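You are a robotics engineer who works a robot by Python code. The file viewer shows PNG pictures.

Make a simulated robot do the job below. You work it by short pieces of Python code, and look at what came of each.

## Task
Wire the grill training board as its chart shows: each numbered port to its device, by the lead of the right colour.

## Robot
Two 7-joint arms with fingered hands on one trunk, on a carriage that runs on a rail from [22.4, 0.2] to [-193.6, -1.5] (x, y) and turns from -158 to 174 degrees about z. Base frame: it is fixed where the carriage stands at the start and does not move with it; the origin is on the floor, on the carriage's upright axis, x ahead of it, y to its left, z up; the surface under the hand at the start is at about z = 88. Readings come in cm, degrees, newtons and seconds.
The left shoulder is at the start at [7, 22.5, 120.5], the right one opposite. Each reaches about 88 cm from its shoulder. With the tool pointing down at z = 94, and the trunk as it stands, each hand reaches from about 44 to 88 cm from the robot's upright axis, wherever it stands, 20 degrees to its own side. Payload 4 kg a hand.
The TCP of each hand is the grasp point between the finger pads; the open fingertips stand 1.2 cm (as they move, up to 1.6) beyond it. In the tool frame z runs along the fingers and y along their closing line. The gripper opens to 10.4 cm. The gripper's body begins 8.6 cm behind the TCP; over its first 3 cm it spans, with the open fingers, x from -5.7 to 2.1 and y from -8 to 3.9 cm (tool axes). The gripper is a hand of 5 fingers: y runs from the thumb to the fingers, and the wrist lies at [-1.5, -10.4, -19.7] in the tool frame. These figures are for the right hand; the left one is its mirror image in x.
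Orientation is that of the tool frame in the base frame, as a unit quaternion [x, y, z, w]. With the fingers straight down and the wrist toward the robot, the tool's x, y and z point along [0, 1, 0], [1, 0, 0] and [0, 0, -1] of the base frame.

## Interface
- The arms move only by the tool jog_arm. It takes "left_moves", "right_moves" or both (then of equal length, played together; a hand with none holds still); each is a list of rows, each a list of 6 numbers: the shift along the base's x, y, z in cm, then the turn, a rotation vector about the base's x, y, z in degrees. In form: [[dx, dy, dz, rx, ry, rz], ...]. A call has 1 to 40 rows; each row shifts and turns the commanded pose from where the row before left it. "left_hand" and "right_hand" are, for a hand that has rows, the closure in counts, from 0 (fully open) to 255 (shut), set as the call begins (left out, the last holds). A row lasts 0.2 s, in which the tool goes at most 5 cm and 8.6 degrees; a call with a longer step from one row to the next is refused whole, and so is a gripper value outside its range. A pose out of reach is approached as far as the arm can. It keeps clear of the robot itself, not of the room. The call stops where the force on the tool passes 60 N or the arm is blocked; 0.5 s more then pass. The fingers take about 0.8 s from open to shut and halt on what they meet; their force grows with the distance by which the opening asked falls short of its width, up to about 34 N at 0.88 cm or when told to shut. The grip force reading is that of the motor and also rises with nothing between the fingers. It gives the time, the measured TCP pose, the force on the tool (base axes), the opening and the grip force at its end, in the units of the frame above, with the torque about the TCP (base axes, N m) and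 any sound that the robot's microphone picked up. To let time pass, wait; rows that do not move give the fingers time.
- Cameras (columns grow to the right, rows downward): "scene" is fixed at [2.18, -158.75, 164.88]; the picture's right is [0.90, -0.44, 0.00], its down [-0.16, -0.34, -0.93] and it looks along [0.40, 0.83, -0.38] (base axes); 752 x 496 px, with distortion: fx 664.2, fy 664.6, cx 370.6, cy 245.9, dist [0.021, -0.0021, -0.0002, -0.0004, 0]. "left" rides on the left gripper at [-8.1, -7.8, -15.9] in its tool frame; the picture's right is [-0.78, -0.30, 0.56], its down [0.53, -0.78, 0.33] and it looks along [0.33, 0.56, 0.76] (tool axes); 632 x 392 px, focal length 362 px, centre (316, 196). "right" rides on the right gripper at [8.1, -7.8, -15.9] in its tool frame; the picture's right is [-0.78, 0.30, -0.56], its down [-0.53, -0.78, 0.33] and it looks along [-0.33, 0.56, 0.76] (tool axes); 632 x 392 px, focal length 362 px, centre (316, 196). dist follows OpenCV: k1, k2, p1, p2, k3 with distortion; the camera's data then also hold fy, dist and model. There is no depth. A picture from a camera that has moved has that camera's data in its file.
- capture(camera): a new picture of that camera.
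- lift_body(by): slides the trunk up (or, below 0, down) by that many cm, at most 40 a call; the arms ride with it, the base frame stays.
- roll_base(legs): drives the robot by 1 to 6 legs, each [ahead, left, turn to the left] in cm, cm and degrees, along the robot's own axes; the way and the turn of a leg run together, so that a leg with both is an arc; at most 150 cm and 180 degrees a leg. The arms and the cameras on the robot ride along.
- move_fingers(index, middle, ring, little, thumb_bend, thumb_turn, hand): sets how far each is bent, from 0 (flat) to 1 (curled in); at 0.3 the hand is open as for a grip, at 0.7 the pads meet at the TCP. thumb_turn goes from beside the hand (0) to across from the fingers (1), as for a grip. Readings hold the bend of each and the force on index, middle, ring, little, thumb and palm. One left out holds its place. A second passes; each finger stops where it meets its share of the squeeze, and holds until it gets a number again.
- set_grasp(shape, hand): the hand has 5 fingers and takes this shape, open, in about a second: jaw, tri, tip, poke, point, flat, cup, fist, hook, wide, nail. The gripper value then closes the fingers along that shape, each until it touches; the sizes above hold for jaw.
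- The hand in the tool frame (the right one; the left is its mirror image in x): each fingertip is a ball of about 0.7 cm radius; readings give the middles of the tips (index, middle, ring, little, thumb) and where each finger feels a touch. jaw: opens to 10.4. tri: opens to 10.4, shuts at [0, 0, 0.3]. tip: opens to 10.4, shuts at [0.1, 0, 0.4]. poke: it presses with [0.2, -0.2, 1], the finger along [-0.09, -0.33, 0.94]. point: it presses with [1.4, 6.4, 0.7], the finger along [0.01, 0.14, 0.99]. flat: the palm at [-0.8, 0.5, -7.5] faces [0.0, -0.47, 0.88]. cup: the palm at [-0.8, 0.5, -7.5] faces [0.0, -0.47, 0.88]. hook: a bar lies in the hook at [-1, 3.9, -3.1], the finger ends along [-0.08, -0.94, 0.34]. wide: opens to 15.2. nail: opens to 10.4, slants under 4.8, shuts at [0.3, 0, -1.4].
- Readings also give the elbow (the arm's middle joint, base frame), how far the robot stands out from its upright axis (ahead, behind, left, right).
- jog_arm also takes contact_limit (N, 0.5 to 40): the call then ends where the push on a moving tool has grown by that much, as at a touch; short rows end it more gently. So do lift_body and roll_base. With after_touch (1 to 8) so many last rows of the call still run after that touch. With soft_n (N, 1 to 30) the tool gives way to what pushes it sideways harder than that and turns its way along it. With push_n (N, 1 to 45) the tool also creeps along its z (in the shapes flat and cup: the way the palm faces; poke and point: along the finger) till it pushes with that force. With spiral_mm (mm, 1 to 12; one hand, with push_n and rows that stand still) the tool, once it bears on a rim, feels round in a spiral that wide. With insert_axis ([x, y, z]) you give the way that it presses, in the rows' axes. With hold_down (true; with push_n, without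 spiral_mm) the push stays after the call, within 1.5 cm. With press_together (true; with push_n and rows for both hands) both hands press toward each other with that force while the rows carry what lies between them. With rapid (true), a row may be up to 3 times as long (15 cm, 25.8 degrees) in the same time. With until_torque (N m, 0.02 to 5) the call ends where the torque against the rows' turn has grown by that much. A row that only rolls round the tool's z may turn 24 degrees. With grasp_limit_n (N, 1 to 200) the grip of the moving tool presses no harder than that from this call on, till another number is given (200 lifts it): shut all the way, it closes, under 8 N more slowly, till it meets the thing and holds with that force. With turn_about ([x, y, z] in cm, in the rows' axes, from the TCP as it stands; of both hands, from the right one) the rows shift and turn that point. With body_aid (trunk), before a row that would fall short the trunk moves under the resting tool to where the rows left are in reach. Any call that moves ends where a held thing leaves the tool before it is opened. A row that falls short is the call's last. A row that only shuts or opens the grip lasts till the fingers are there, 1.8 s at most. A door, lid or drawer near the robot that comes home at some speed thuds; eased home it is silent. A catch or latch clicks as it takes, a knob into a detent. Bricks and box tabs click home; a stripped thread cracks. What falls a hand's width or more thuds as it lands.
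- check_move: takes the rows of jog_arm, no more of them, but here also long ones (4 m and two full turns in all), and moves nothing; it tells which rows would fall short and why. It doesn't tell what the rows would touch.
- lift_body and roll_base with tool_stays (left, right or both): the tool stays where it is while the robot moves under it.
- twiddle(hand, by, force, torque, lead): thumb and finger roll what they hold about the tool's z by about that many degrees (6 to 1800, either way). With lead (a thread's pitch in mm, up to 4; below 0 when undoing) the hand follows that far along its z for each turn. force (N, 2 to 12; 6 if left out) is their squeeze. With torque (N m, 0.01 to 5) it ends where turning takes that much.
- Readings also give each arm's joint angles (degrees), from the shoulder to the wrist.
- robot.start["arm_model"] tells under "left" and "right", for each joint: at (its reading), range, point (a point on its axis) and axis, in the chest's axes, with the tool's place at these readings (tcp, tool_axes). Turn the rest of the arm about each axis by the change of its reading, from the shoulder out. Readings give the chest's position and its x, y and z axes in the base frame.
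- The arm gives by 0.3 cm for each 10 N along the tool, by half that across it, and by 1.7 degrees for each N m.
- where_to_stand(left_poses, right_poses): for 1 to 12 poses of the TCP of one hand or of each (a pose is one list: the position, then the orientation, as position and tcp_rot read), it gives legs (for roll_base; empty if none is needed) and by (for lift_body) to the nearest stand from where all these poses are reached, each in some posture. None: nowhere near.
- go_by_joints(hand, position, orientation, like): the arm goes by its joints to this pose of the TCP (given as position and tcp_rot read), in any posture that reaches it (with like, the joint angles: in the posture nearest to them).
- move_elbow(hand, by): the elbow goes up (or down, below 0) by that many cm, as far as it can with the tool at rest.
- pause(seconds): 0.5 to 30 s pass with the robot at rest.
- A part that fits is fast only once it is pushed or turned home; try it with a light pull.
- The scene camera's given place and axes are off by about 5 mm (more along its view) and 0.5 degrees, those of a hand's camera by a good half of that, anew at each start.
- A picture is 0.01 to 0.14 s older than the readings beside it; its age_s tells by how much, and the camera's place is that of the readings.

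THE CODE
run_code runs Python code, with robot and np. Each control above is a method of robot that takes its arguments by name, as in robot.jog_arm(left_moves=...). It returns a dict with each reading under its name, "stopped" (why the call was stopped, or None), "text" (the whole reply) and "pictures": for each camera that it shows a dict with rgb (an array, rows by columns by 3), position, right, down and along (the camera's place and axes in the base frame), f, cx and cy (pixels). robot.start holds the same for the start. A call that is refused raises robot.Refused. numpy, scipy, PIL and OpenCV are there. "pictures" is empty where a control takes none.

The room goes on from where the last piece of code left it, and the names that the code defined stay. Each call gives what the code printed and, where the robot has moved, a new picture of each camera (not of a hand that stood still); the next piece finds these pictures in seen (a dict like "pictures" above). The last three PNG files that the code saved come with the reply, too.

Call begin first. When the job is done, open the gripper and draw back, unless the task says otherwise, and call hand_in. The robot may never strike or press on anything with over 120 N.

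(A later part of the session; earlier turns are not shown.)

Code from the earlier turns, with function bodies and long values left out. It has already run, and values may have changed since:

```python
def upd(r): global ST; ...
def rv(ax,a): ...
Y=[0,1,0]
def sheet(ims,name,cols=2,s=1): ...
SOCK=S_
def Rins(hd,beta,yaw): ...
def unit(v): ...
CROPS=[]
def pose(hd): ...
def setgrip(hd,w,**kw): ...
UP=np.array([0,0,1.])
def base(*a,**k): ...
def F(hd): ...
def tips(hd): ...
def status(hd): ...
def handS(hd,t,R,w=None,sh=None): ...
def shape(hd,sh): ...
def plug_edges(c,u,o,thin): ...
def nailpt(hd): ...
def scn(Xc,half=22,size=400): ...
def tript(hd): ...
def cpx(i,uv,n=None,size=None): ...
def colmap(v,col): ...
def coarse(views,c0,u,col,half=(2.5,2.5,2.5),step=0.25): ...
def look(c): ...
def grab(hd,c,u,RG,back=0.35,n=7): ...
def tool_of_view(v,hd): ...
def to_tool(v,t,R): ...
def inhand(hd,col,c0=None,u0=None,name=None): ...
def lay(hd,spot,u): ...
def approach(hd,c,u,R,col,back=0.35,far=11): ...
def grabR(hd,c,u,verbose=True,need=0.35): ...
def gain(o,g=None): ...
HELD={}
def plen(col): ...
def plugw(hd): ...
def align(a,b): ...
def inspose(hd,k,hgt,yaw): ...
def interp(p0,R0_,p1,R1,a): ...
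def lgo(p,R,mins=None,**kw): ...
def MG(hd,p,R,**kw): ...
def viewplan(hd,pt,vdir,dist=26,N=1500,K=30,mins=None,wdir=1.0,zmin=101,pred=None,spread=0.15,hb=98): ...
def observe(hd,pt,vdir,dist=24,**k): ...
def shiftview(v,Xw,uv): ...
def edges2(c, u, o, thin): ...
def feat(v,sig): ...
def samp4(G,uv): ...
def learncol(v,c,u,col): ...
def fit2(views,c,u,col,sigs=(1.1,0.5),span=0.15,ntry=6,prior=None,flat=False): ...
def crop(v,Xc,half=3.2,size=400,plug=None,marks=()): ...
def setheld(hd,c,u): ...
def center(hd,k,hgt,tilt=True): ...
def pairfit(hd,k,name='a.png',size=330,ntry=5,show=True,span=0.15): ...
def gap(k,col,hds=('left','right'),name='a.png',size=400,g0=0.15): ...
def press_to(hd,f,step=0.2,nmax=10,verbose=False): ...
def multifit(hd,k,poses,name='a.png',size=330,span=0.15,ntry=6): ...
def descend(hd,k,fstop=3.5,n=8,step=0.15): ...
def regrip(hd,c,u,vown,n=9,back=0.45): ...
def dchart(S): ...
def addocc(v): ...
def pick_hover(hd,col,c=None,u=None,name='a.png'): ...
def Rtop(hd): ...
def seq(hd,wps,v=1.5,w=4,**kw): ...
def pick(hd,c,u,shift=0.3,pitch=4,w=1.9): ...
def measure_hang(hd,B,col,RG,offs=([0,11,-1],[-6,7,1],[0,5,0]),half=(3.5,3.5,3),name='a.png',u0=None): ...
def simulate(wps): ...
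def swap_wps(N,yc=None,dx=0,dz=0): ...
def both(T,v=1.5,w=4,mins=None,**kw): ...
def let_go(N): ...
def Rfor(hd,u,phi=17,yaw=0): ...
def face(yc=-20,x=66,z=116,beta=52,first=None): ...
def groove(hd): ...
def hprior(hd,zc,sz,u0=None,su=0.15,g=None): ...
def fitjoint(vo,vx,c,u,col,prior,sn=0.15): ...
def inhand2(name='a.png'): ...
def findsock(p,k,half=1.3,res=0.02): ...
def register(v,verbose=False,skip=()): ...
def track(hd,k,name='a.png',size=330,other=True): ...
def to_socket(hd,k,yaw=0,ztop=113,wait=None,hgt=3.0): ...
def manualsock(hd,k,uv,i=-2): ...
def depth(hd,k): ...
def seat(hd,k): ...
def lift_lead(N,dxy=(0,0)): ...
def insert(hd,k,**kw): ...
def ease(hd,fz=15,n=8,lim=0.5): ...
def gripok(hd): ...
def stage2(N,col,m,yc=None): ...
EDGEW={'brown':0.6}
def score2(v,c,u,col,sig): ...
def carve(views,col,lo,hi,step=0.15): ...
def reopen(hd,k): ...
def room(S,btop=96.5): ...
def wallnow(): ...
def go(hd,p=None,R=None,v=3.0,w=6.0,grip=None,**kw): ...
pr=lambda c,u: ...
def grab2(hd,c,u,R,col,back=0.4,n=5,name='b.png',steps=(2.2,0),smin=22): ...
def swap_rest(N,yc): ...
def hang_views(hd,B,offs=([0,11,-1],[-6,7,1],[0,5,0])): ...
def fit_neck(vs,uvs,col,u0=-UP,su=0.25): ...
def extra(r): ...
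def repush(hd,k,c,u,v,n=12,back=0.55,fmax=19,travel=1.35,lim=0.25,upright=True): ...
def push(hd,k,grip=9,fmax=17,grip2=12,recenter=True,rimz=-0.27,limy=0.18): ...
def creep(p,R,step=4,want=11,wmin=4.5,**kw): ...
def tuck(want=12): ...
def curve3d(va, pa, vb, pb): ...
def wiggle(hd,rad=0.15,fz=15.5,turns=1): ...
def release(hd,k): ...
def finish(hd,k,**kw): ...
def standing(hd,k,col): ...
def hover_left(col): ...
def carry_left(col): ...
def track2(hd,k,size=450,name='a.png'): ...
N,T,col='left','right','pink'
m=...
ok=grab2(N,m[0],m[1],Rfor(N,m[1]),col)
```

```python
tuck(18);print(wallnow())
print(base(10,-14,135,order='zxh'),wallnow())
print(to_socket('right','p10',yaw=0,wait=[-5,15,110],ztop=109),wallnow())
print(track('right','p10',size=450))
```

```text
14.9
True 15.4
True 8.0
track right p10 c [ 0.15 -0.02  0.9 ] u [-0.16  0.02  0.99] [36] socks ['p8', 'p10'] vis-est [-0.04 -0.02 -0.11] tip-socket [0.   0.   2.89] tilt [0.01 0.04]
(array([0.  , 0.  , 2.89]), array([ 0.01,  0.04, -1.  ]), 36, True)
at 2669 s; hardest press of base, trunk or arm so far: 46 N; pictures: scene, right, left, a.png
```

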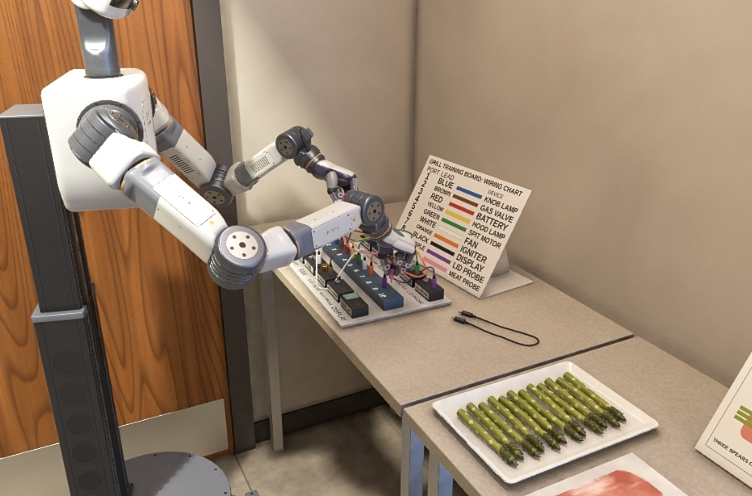

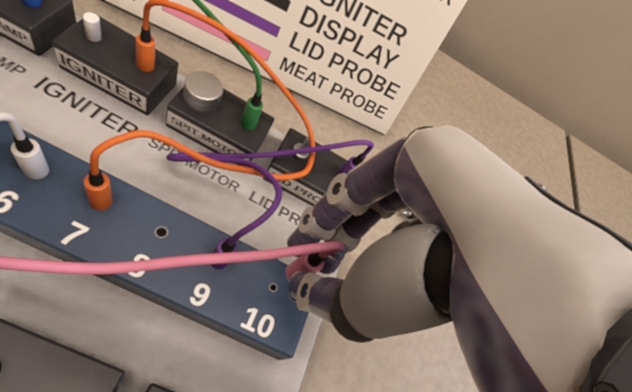

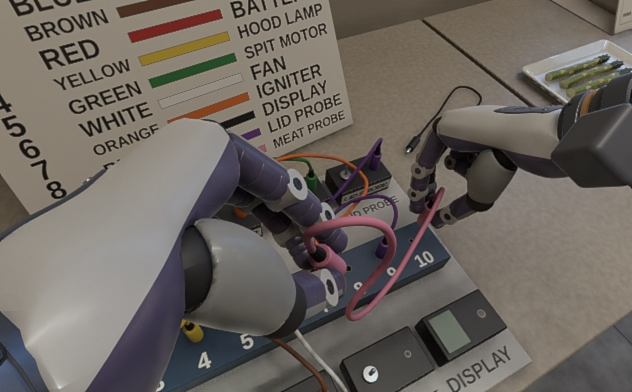

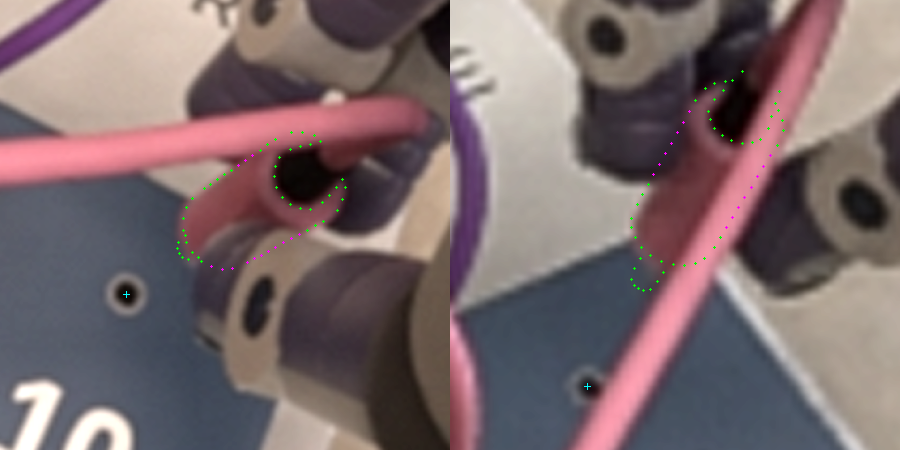

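```python
center('right','p10',1.4); d,uw,s_,ok=track('right','p10',size=450)
H=HELD['right'];H['c']=(H['c']+np.array([0.16,-0.025,0.89]))/2;H['u']=unit(H['u']+np.array([-0.18,0.01,0.98]))
if ok and s_>25: print(finish('right','p10',rimz=-0.22))
```

```text
track right p10 c [ 0.16 -0.02  0.9 ] u [-0.16  0.03  0.99] [36] socks ['p8', 'p10'] vis-est [ 0.02 -0.02  0.  ] tip-socket [0.05 0.02 1.41] tilt [0.01 0.01]
push right p10 snap 0.12:-0.1(0.5,0.2) -0.03:-0.2(0.1,-0.4) -0.18:0.8(0.3,-0.3) -0.33:1.4(0.1,-0.6) -0.43:2.1(0.8,-0.2) -0.53:3.1(0.3,0.1) -0.68:4.3(0.9,-0.6) -0.83:3.3(1.1,-0.3) -0.98:4.3(-0.5,-0.4) -1.13:5.9(-0.5,-0.3) -1.28:8.7(-0.6,-0.9) -1.38:7.7(0.2,-0.7) -1.53:9.1(-0.0,-0.8) -1.63:10.1(-0.7,-0.9) -1.73:11.1(-1.5,-0.8) -1.83:11.9(-0.6,-1.1) -1.93:12.8(-0.6,-1.0) -1.99:9.6(1.4,-0.6) lat [-0.16 -0.21]
right p [ 70.87 -29.58  94.07] F [ 1.4  -0.62  9.58] w 0.3 gf 12.4 ff [10.0, 7.3, 0.1, 0.0, 12.1, 0.0] tips [0.98, 0.77, 0.44] [0.1, -1.12, 0.25] touch [[0.67, 0.4, 0.44], [-0.34, 0.46, 0.94], -, -, [0.06, -0.65, 0.25]] ['heard: snap']
seated at [ 1.45 -0.32 12.91] []
right p [ 70.39 -32.13  99.76] F [-0.8  0.  -0.9] w 2.49 gf 0.1 ff [0.1, 0.0, 0.0, 0.1, 0.1, 0.1] tips [0.91, 1.99, 0.44] [-0.01, -2.13, 0.27] touch None []
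sounds []
gap p10 0.08 per view [0.08 0.06] [44. 31.]
snap
at 2695 s; hardest press of base, trunk or arm so far: 46 N; pictures: scene, right, a.png, b.png
```

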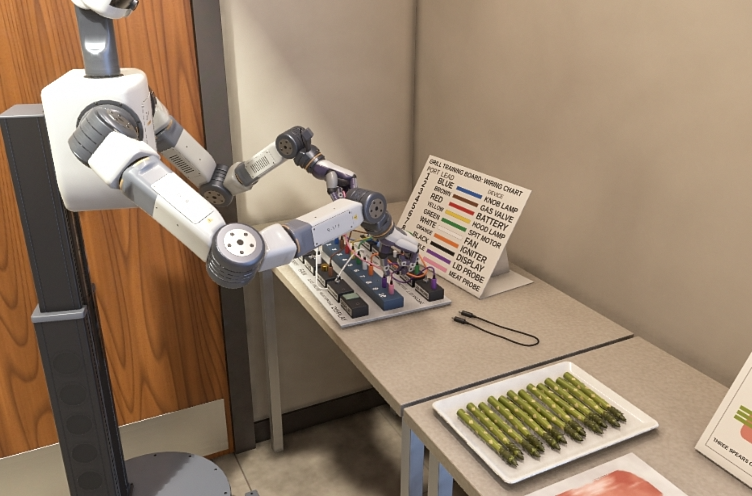

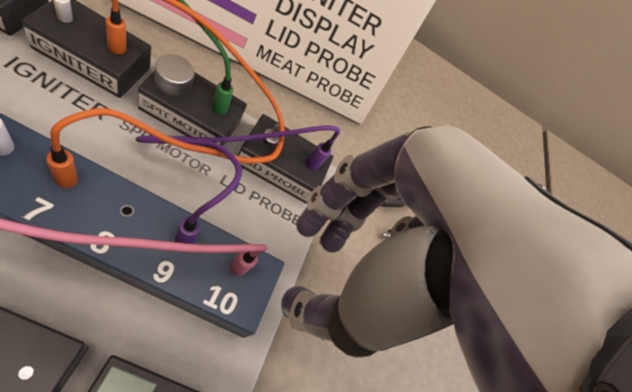

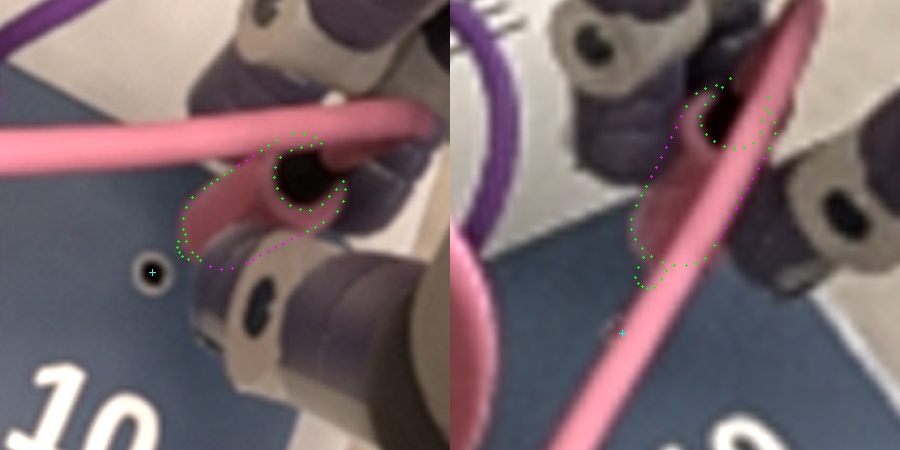

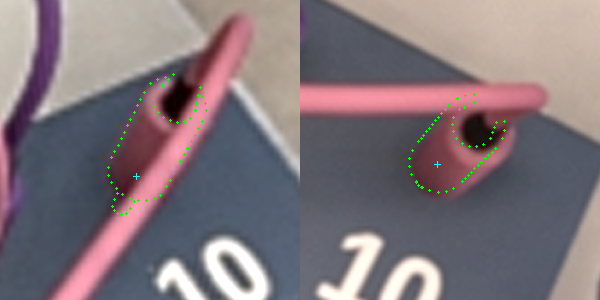

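```python
t,R=pose('right'); print(MG('right',t+[-1,-4,5],R,mins=dict(board=-3),contact_limit=3,v=1),MG('right',[63,-42,108],Rins('right',35,10),contact_limit=3))
print(base(7,-16,None,order='xh'),wallnow())
print(to_socket('left','meat',yaw=0,wait=[1,-19,108],ztop=110,hgt=8),wallnow())
vs=[look('left'),look('right'),look('scene')]
sheet([crop(v,SOCK['meat']+[3,-2,5],13,450,marks=[SOCK['meat'],SOCK['p8'],SOCK['disp']]) for v in vs],'a.png',cols=3)
```

```text
True True
True 8.1
True 16.1
at 2711 s; hardest press of base, trunk or arm so far: 46 N; pictures: scene, right, left, a.png
```

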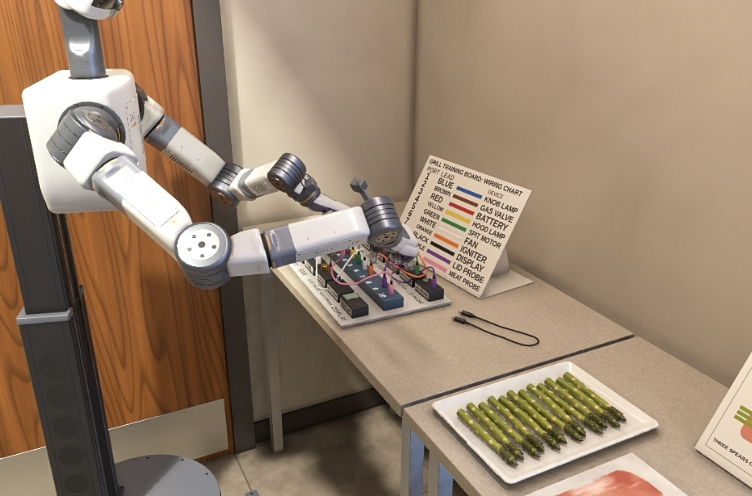

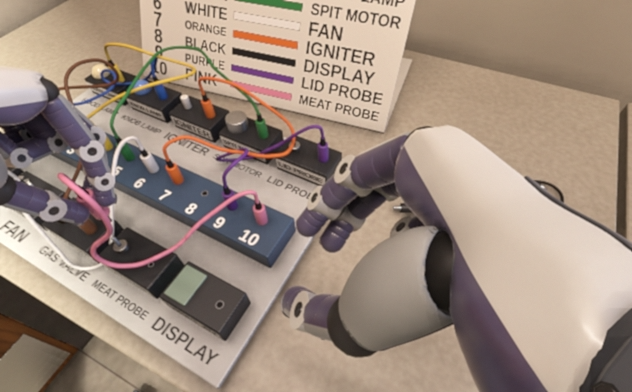

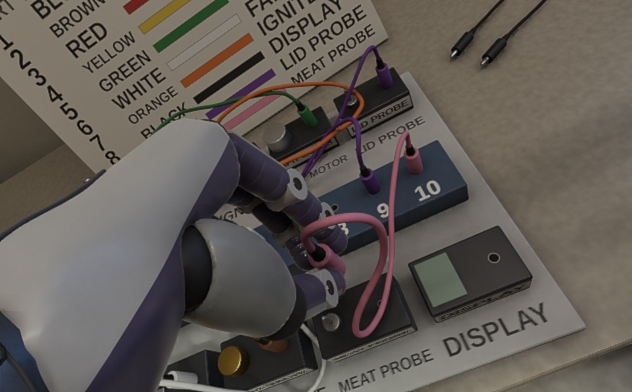

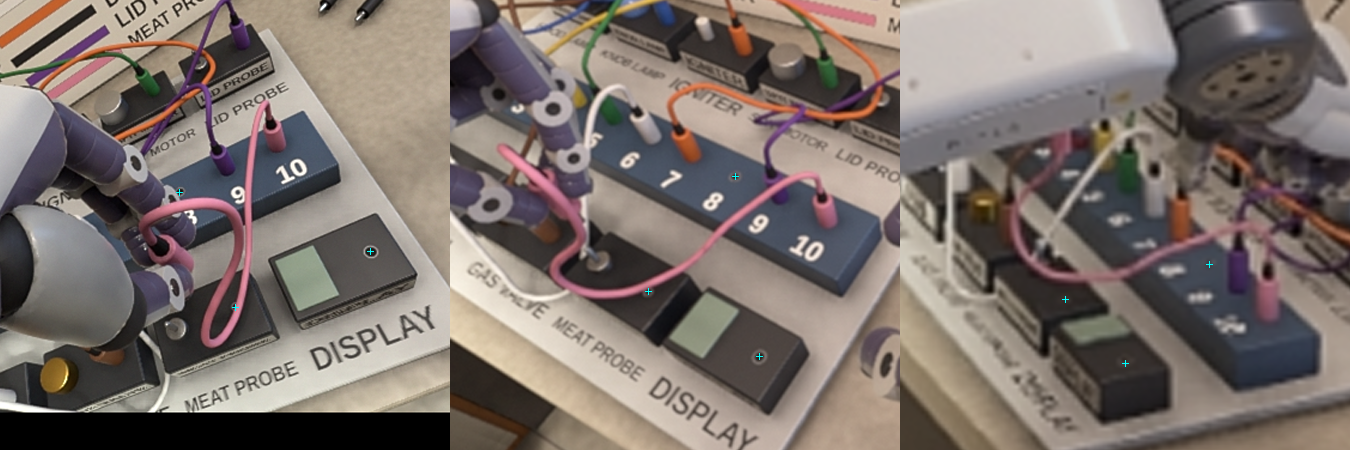

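```python
p,R=inspose('left','meat',8,0);ok=MG('left',p+[0,1.0,0],R,mins=dict(board=-6),v=1)
p,R=inspose('left','meat',3,0)
ok=ok and MG('left',p+[0,1.0,0],R,mins=dict(board=-6),v=0.8,contact_limit=3) and MG('left',p,R,mins=dict(board=-6),v=0.5,contact_limit=3);print(ok,F('left'),wallnow())
print(track('left','meat',size=450))
```

```text
True [ 0.3 -0.5  0.2] 16.0
track left meat c [ 0.06 -0.01  0.72] u [ 0.18 -0.    0.98] [37] socks None vis-est [ 0. -0.  0.] tip-socket [ 0.09 -0.06  3.03] tilt [ 0.04 -0.02]
(array([ 0.09, -0.06,  3.03]), array([ 0.04, -0.02, -1.  ]), 37, False)
at 2715 s; hardest press of base, trunk or arm so far: 46 N; pictures: scene, left, a.png
```

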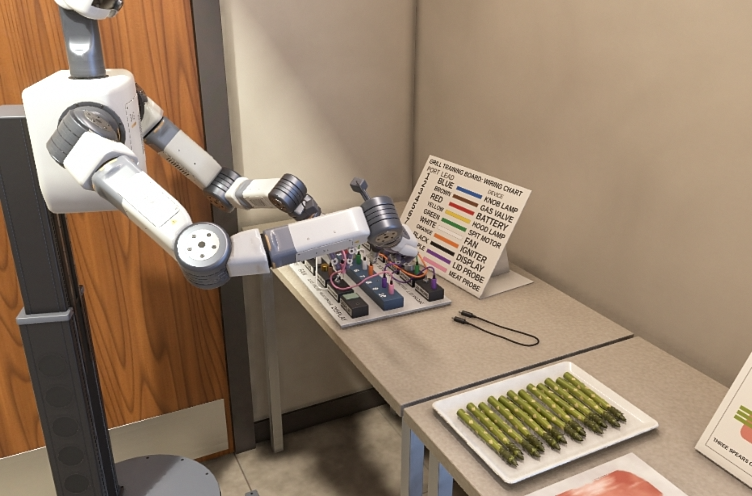

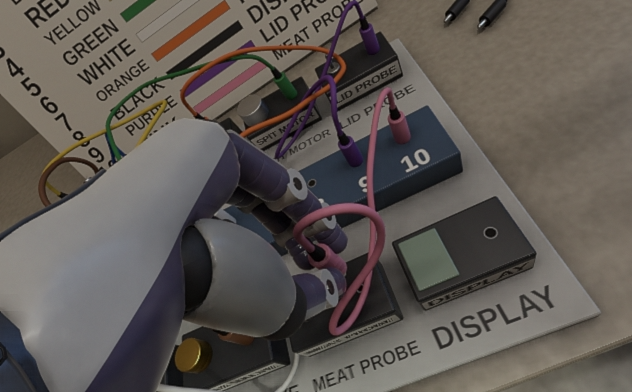

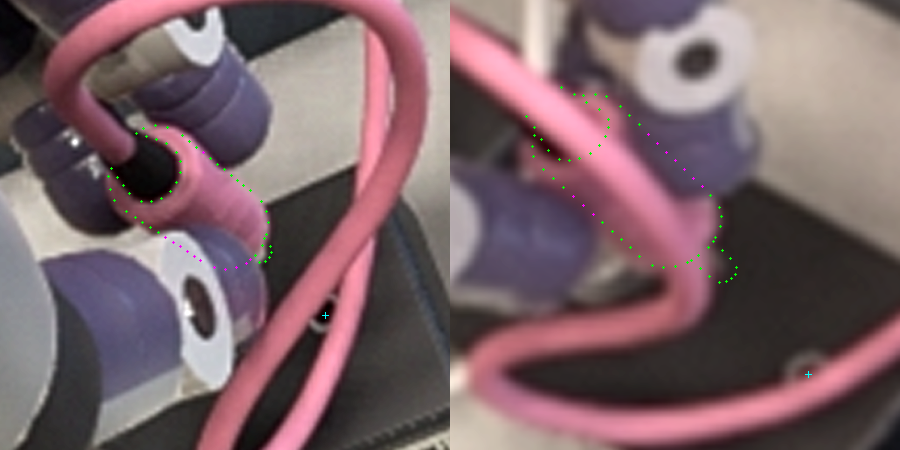

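```python
va=CROPS[-2][0];vb=CROPS[-1][0]
pa=[cpx(-2,p_)[1] for p_ in((375,60),(372,150),(365,240),(350,300),(338,340),(315,395),(285,440))]
pb=[cpx(-1,(x-450,y))[1] for x,y in((898,325),(850,370),(800,400),(740,420),(660,427),(570,420),(500,395),(482,370))]
for o in curve3d(va,pa,vb,pb):print([np.round(np.array(x)-SOCK['meat'],1).tolist() for x in o])
sheet([scn(SOCK['meat']+UP*2,6,600)],'b.png',cols=1)
```

```text
[]
[[1.0, -2.1, 2.3]]
[[0.5, -1.2, 0.9]]
[[0.1, -0.5, 0.1], [-2.9, -1.9, 7.7]]
[[-0.3, 0.0, -0.2], [-2.9, -1.4, 7.1]]
[[-0.9, 0.6, -0.4], [-1.8, 0.1, 2.0], [-2.0, 0.0, 2.6]]
[[-1.3, 1.4, -0.5], [-1.4, 1.3, -0.3], [-1.7, 1.1, 0.6]]
at 2715 s; hardest press of base, trunk or arm so far: 46 N; pictures: b.png
```

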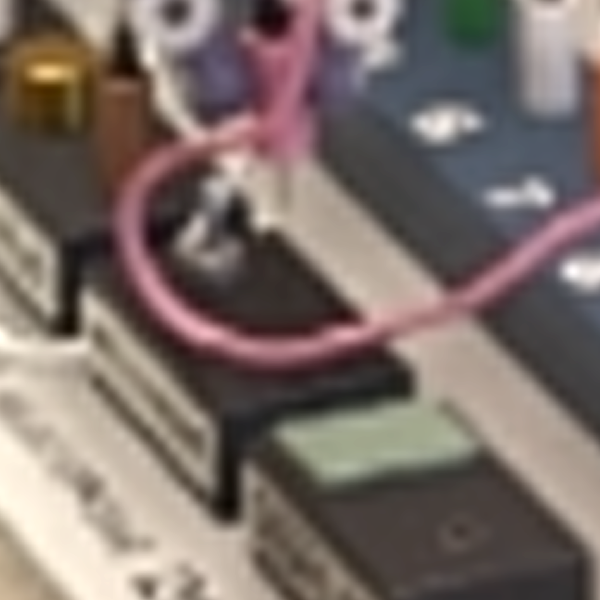

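```python
p,R=inspose('left','meat',3,0)
ok=True
for d in ([0,-0.5,5],[-0.5,-4.5,5],[-0.5,-4.5,-0.3],[0,0,-0.5]):
    ok=ok and MG('left',p+d,R,mins=dict(board=-6),v=0.8,contact_limit=3)
print(ok,F('left'))
print(track('left','meat',size=450))
```

```text
True [-0.8  0.5  0.7]
track left meat c [0.07 0.02 0.72] u [ 0.16 -0.04  0.99] [39] socks ['meat', 'disp'] vis-est [-0.05 -0.01  0.04] tip-socket [-0.15 -0.08  2.54] tilt [-0.04 -0.03]
(array([-0.15, -0.08,  2.54]), array([-0.04, -0.03, -1.  ]), 39, True)
at 2724 s; hardest press of base, trunk or arm so far: 46 N; pictures: scene, left, a.png
```

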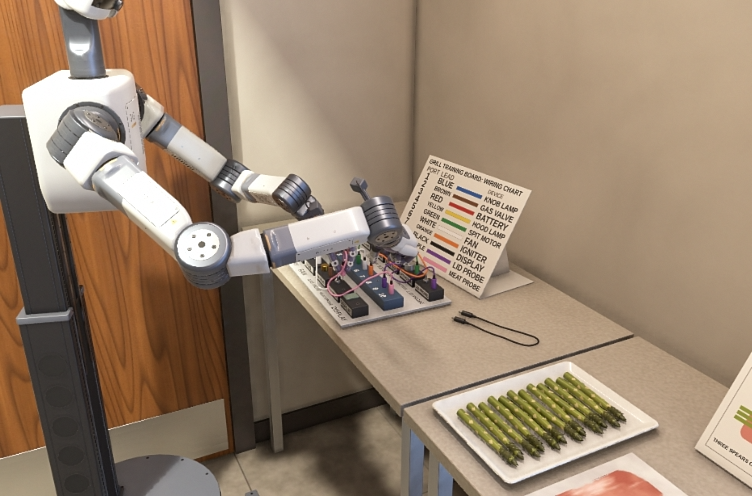

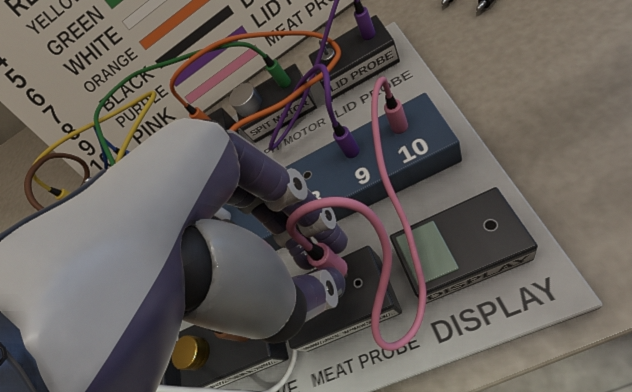

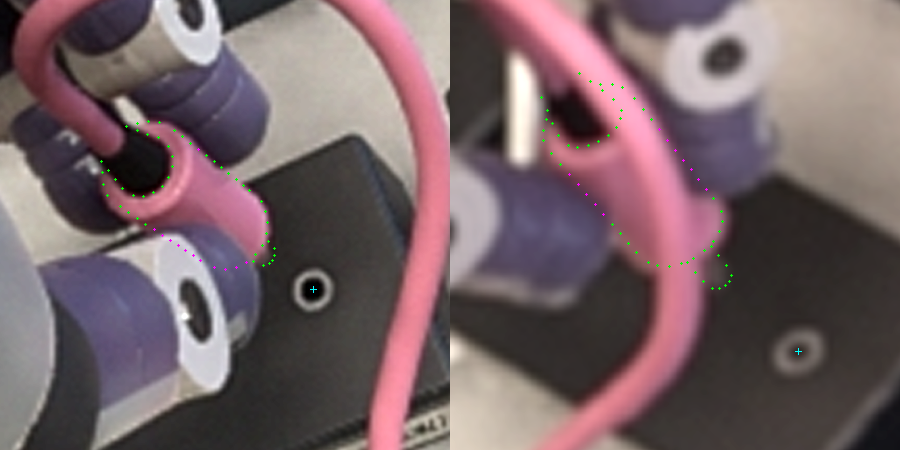

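```python
center('left','meat',1.3); d,uw,s_,ok=track('left','meat',size=450)
H=HELD['left'];H['c']=(H['c']+np.array([0.06,0.01,0.72]))/2;H['u']=unit(H['u']+np.array([0.18,-0.03,0.98]))
if s_>25: print(ok,finish('left','meat',rimz=-0.22,limy=0.3))
```

```text
track left meat c [ 0.05 -0.03  0.72] u [ 0.13 -0.1   0.99] [41] socks ['meat', 'disp'] vis-est [ 0.04  0.09 -0.1 ] tip-socket [-0.13 -0.    1.17] tilt [-0.05 -0.03]
push left meat snap 0.11:0.2(0.1,-0.4) -0.04:-0.2(-0.2,0.2) -0.19:-0.2(0.4,-0.5) -0.34:-0.0(0.4,-0.1) -0.49:1.4(-0.3,0.5) -0.59:2.4(-0.2,0.5) -0.74:3.5(0.2,0.3) -0.89:4.1(0.1,0.2) -1.04:2.7(0.6,0.3) -1.19:3.5(1.3,-0.0) -1.34:5.5(1.2,0.4) -1.49:7.2(-0.1,-0.1) -1.64:9.3(0.2,0.8) -1.74:10.1(-0.4,1.1) -1.84:11.6(0.1,0.8) -1.94:11.5(-0.3,0.5) -2.04:9.9(-0.5,0.9) lat [0.13 0.14]
left p [ 61.39 -21.71  93.84] F [-0.47  0.92  9.86] w 0.32 gf 11.7 ff [10.5, 8.3, 0.0, 0.0, 12.4, 0.0] tips [-0.9, 0.74, 0.39] [0.07, -0.97, 0.32] touch [[-0.72, 0.43, 0.45], [0.36, 0.41, 0.76], -, -, [-0.07, -0.41, 0.32]] ['heard: snap']
seated at [-1.2   1.39 12.58] []
left p [ 60.82 -19.28  99.53] F [-0.1  0.1 -0.3] w 2.47 gf 0.1 ff [0.0, 0.0, 0.0, 0.0, 0.0, 0.1] tips [-0.92, 2.03, 0.42] [0.01, -2.12, 0.3] touch None []
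sounds []
gap meat -0.02 per view [-0.02 -0.08] [37. 28.]
True snap
at 2748 s; hardest press of base, trunk or arm so far: 46 N; pictures: scene, left, a.png, b.png
```

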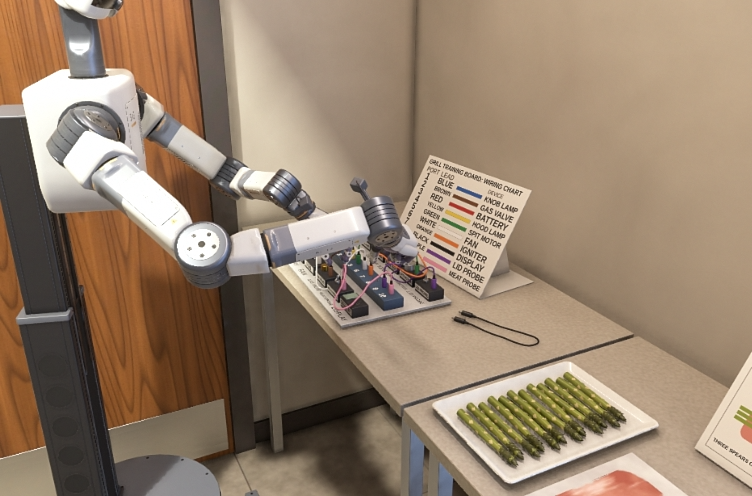

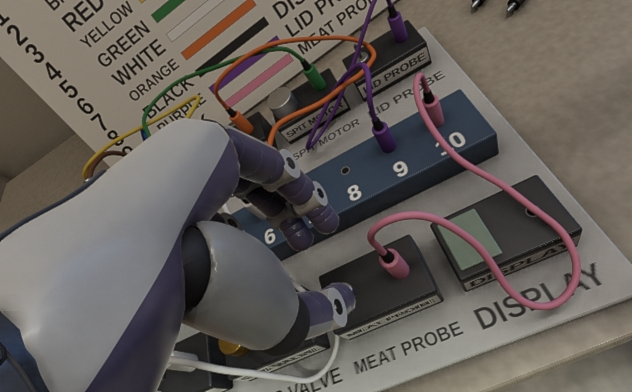

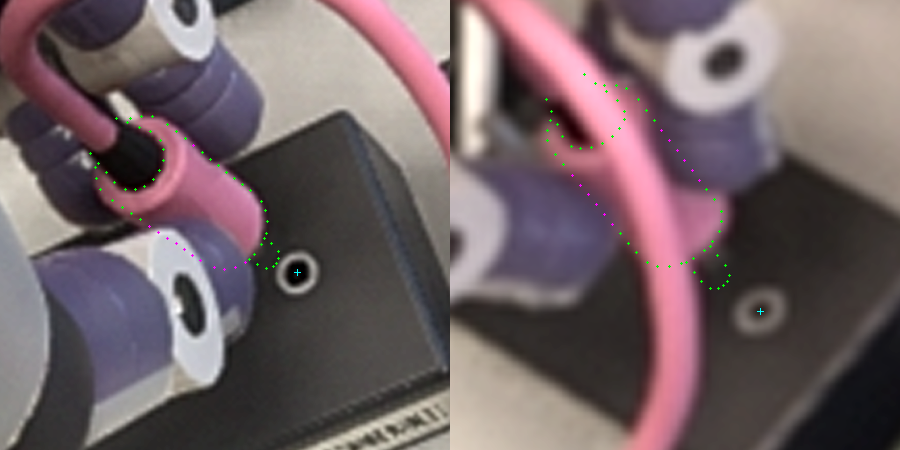

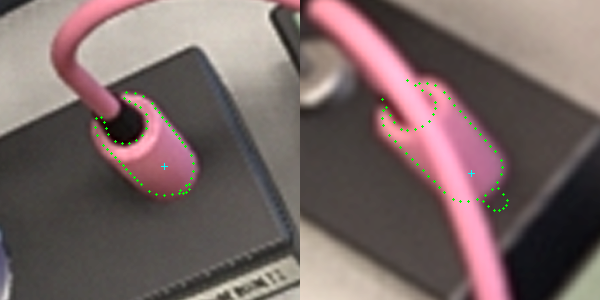

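```python
t,R=pose('left'); print(MG('left',t+[0,0,5],R,mins=dict(board=-3),contact_limit=3,v=1),MG('left',[62,-18,110],Rins('left',20,0),contact_limit=3),F('left'),wallnow())
vs=[look('left'),look('right'),look('scene')]
sheet([crop(v,SOCK['disp']+[1,0,1],9,500,marks=[SOCK['disp']]) for v in vs],'a.png',cols=3)
```

```text
True True [-0.5 -0.6 -0.4] 14.2
at 2753 s; hardest press of base, trunk or arm so far: 46 N; pictures: scene, left, a.png
```

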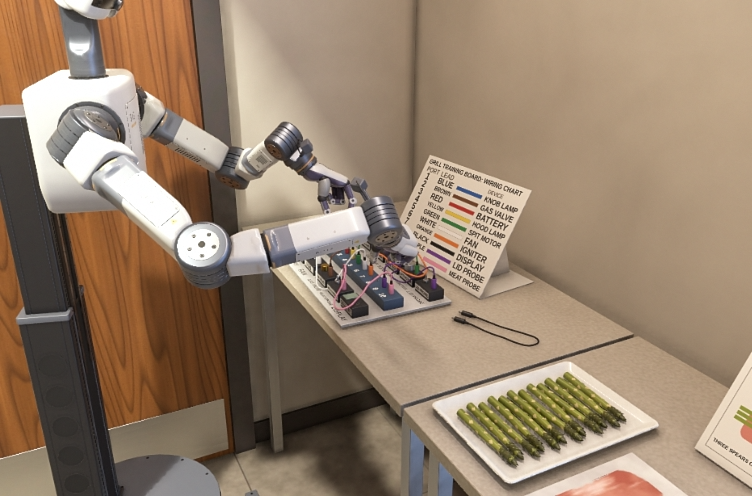

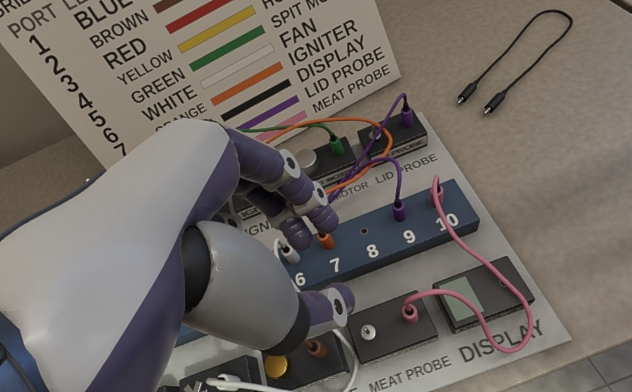

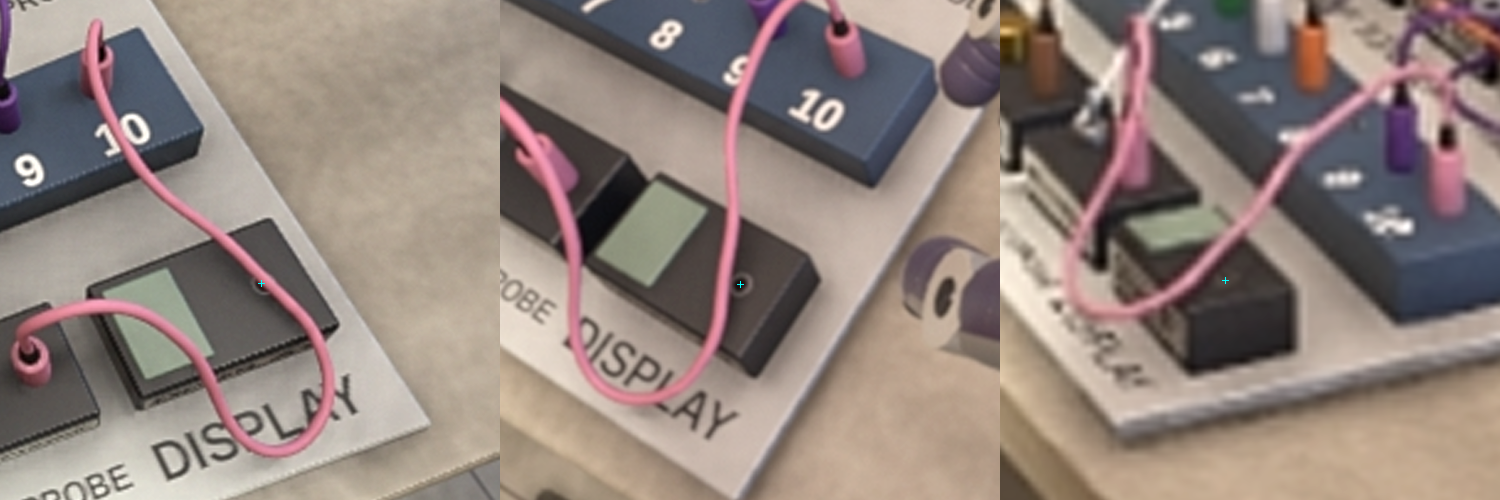

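```python
print(MG('left',[60,-10,114],Rins('left',25,0)),wallnow())
setgrip('right',0.9,grasp_limit_n=4);R=Rins('right',8,0)
ok=MG('right',[63.8,-35,102],R,mins=dict(board=-6),v=1.5) and MG('right',[63.8,-34.5,94.2],R,mins=dict(board=-7),v=1,contact_limit=3)
ok=ok and MG('right',[63.8,-28.3,94.2],R,mins=dict(board=-7),v=0.5,contact_limit=3);print(ok,F('right'))
ims=[crop(look('left'),SOCK['disp']+[1,0,1],9,450,marks=[SOCK['disp']])]
upd(robot.pause(seconds=1.5))
t,R=pose('right');ok=MG('right',[63.8,-35,95.5],R,mins=dict(board=-7),v=0.8,contact_limit=3) and MG('right',[64,-40,106],Rins('right',20,0),mins=dict(board=-6),v=1.5)
vs=[look('left'),look('right')]
sheet(ims+[crop(v,SOCK['disp']+[1,0,1],9,450,marks=[SOCK['disp']]) for v in vs],'a.png',cols=3)
```

```text
True 6.3
True [0.4 1.  0.5]
at 2772 s; hardest press of base, trunk or arm so far: 46 N; pictures: scene, right, left, a.png
```

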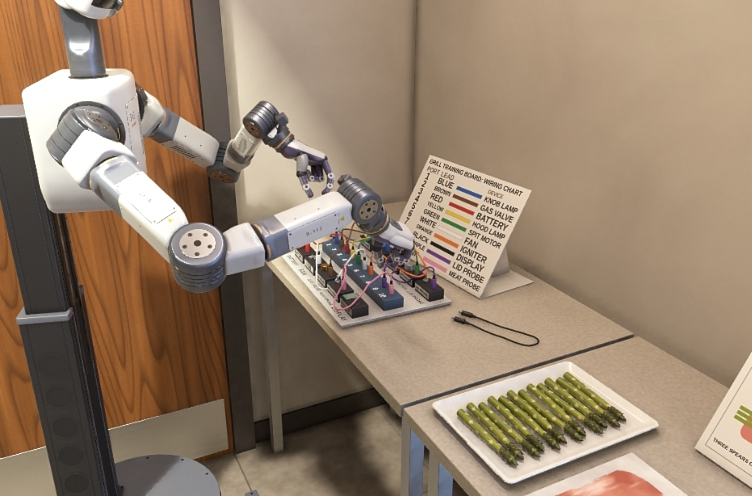

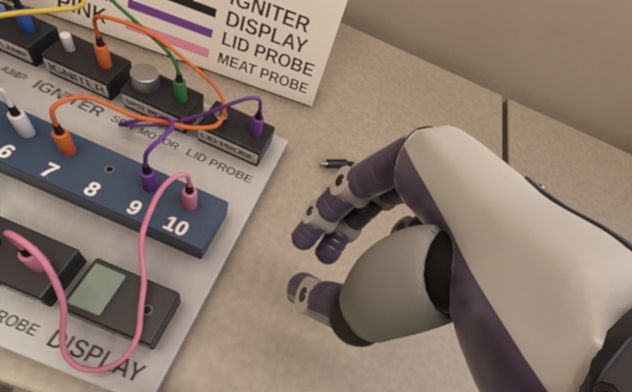

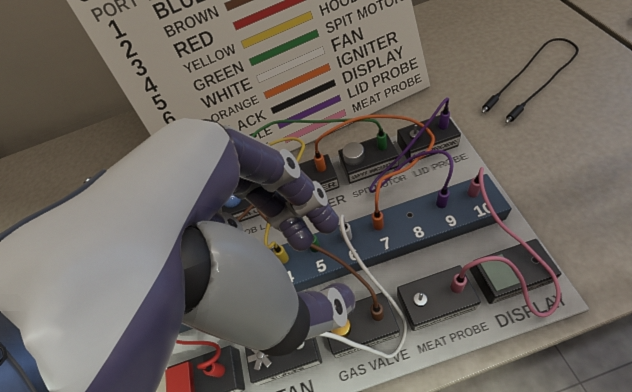

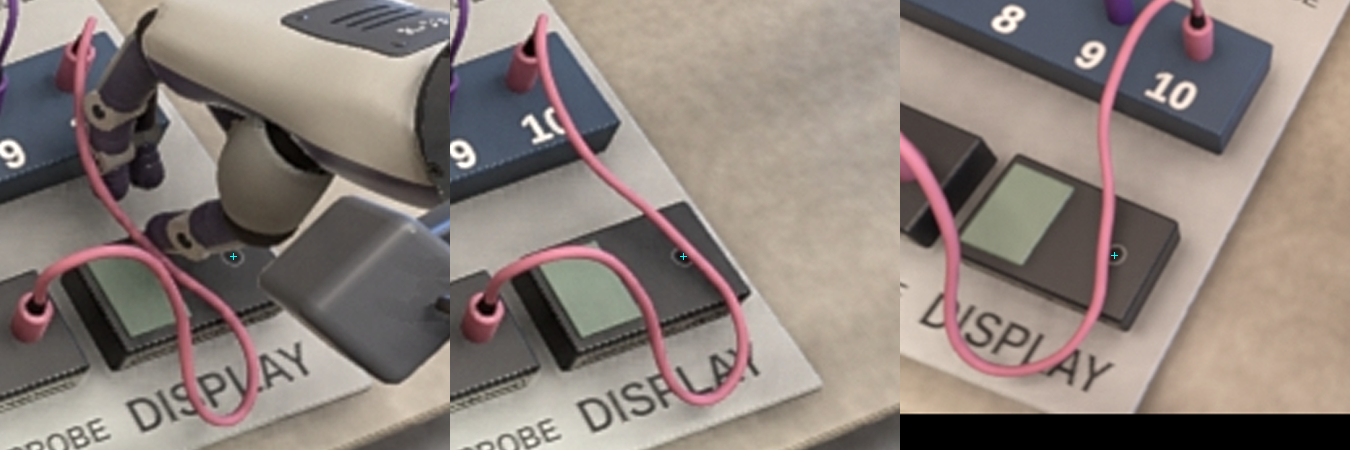

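```python
print(MG('right',[68,-54,112],Rins('right',30,10)))
tuck(16);setgrip('left',0.9,grasp_limit_n=4);R=Rins('left',8,0)
ok=creep([63.8,-26.3,106],R,want=14,step=8) and MG('left',[63.8,-26.3,94.2],R,mins=dict(board=-7),v=0.8,contact_limit=3)
ims=[crop(look('right'),SOCK['disp']+[1,0,1],9,450,marks=[SOCK['disp']])]
ok=ok and MG('left',[63.8,-34.3,94.0],R,mins=dict(board=-7),v=0.5,contact_limit=3);print(ok,F('left'))
upd(robot.pause(seconds=1.5))
ims+=[crop(look('right'),SOCK['disp']+[1,0,1],9,450,marks=[SOCK['disp']]),scn(SOCK['disp']+[1,0,1],9,450)]
sheet(ims,'a.png',cols=3)
```

```text
NOT MOVED right [ 68. -54. 112.] right hand would fall short: row 4 (row 4: the arm is stretched; short by 2.0 cm and 2.0 degrees; no clear posture reaches the last pose from here; it does with the tool turned by [4.0, -26.0, -15.0]  {'wall': 65.2, 'back': 44.6, 'table': 16.9, 'board': 14.3, 'chart': 33.0, 'other': 27.1, 'err': 1.3}
False
NOT MOVED left [ 63.8 -26.3 106. ] every row is in reach {'wall': 17.6, 'back': 49.0, 'table': 15.3, 'board': 7.0, 'chart': 31.0, 'other': 0.2, 'err': 0.0}
creep stopped [16.0, 16.8, 16.8] [44.5, 0.4, -46.4, 93.9, 4.7, -96.8, 67.6]
False [ 0.1 -0.4  0.3]
at 2779 s; hardest press of base, trunk or arm so far: 46 N; pictures: scene, left, a.png
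```

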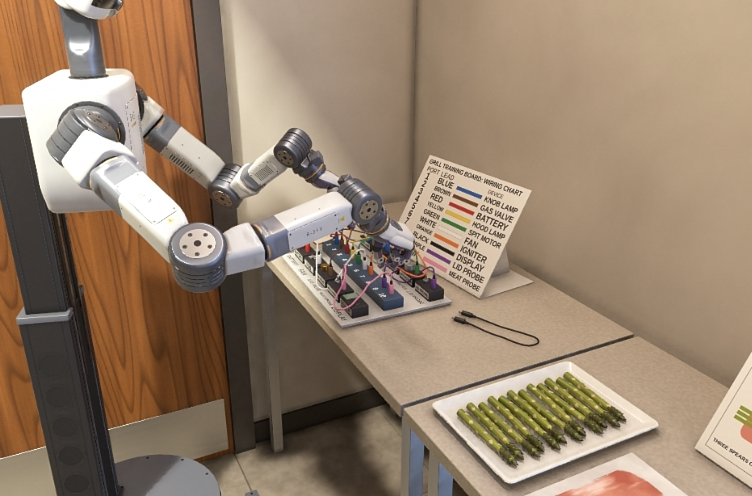

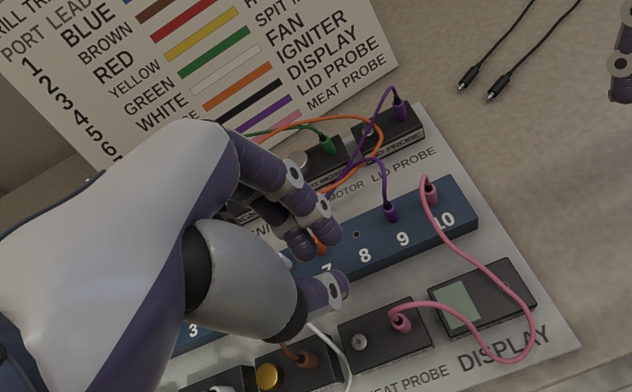

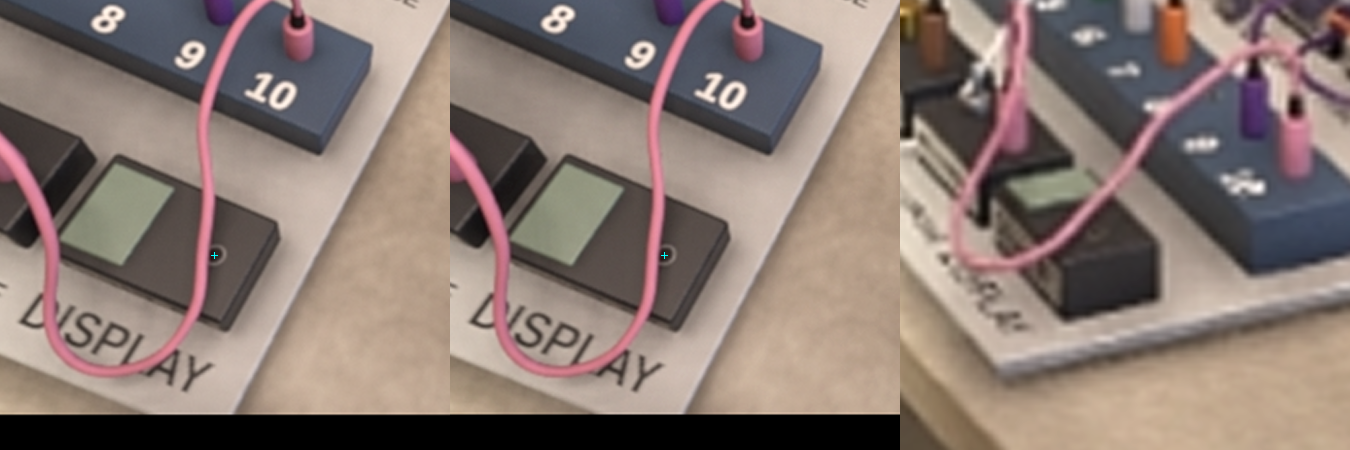

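```python
ok=MG('right',[60,-56,111],Rins('right',25,0));print(ok)
R=Rins('left',8,0)
ok=ok and creep([63.8,-26.3,106],R,want=14,step=8) and MG('left',[63.8,-26.3,94.2],R,mins=dict(board=-7),v=0.8,contact_limit=3)
ims=[crop(look('right'),SOCK['disp']+[1,0,1],9,450,marks=[SOCK['disp']])]
ok=ok and MG('left',[63.8,-34.3,94.0],R,mins=dict(board=-7),v=0.5,contact_limit=3);print(ok,F('left'))
upd(robot.pause(seconds=1.5))
ims+=[crop(look('right'),SOCK['disp']+[1,0,1],9,450,marks=[SOCK['disp']]),scn(SOCK['disp']+[1,0,1],9,450)]
sheet(ims,'a.png',cols=3)
```

```text
True
creep wall [18.1] [53.5, -5.0, -56.0, 76.4, 8.5, -92.2, 73.0]
True [ 0.3  0.3 -0.3]
at 2795 s; hardest press of base, trunk or arm so far: 46 N; pictures: scene, right, left, a.png
```

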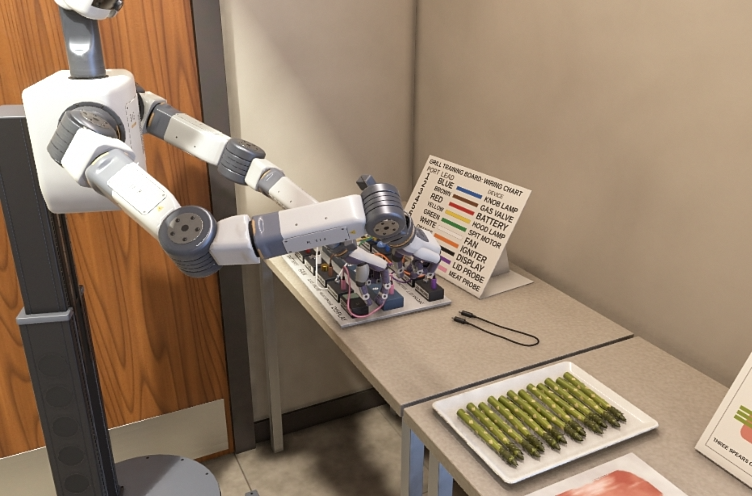

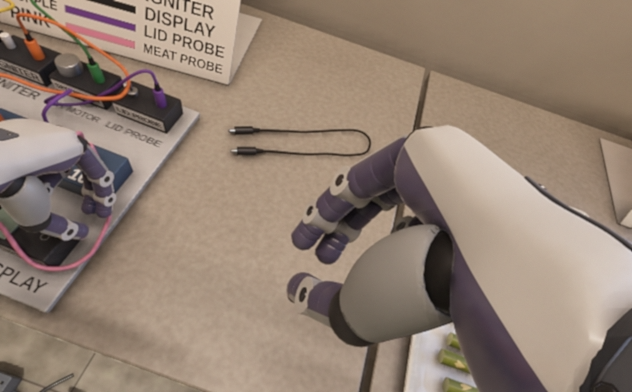

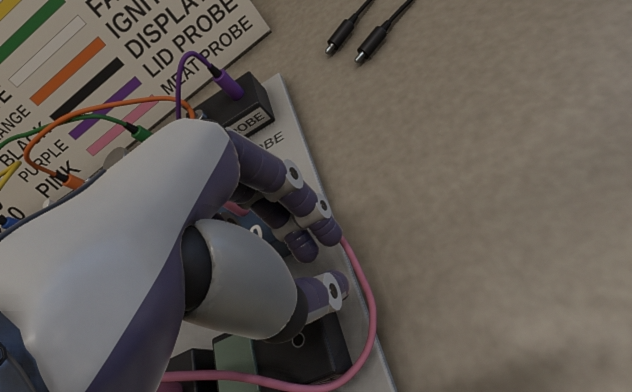

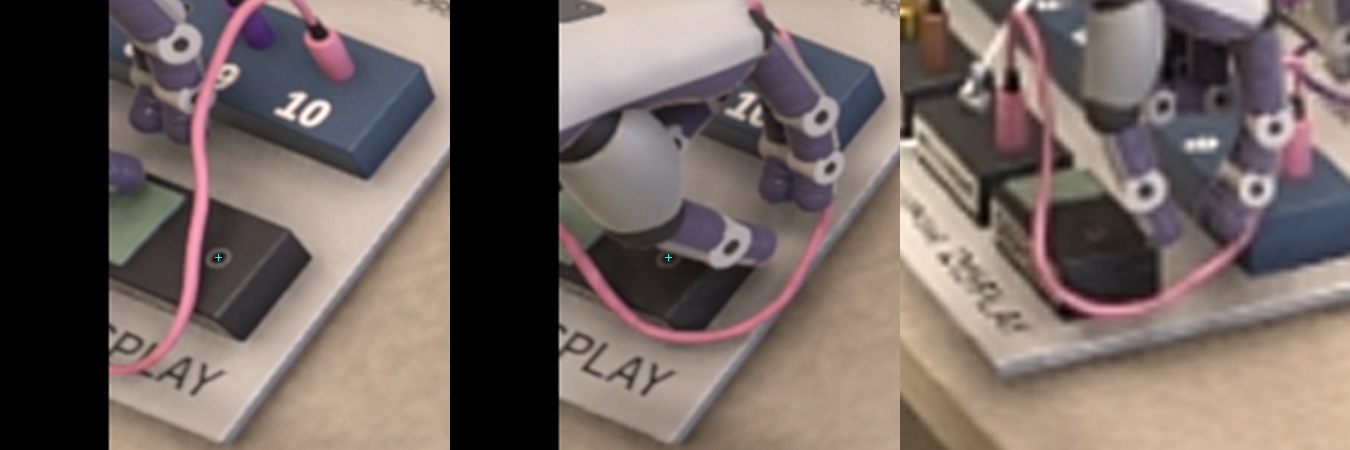

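```python
ok=MG('left',[63.3,-32,94.6],R,mins=dict(board=-7),v=0.4,contact_limit=3) and MG('left',[63,-28,97],R,mins=dict(board=-7),v=0.5,contact_limit=3) and MG('left',[63,-26,106],R,mins=dict(board=-7),v=1,contact_limit=3);print(ok,F('left'))
ok=ok and creep([63,-18,112],Rins('left',20,0),want=14,step=8)
vs=[look('left'),look('right'),look('scene')]
sheet([crop(v,SOCK['disp']+[1,0,1],9,500,marks=[SOCK['disp']]) for v in vs],'a.png',cols=3)
```

```text
True [-0.2  0.3 -0.6]
creep wall [15.5, 11.4] [72.3, 22.3, -77.6, 102.5, 36.9, -83.1, 99.5]
at 2807 s; hardest press of base, trunk or arm so far: 46 N; pictures: scene, left, a.png
```

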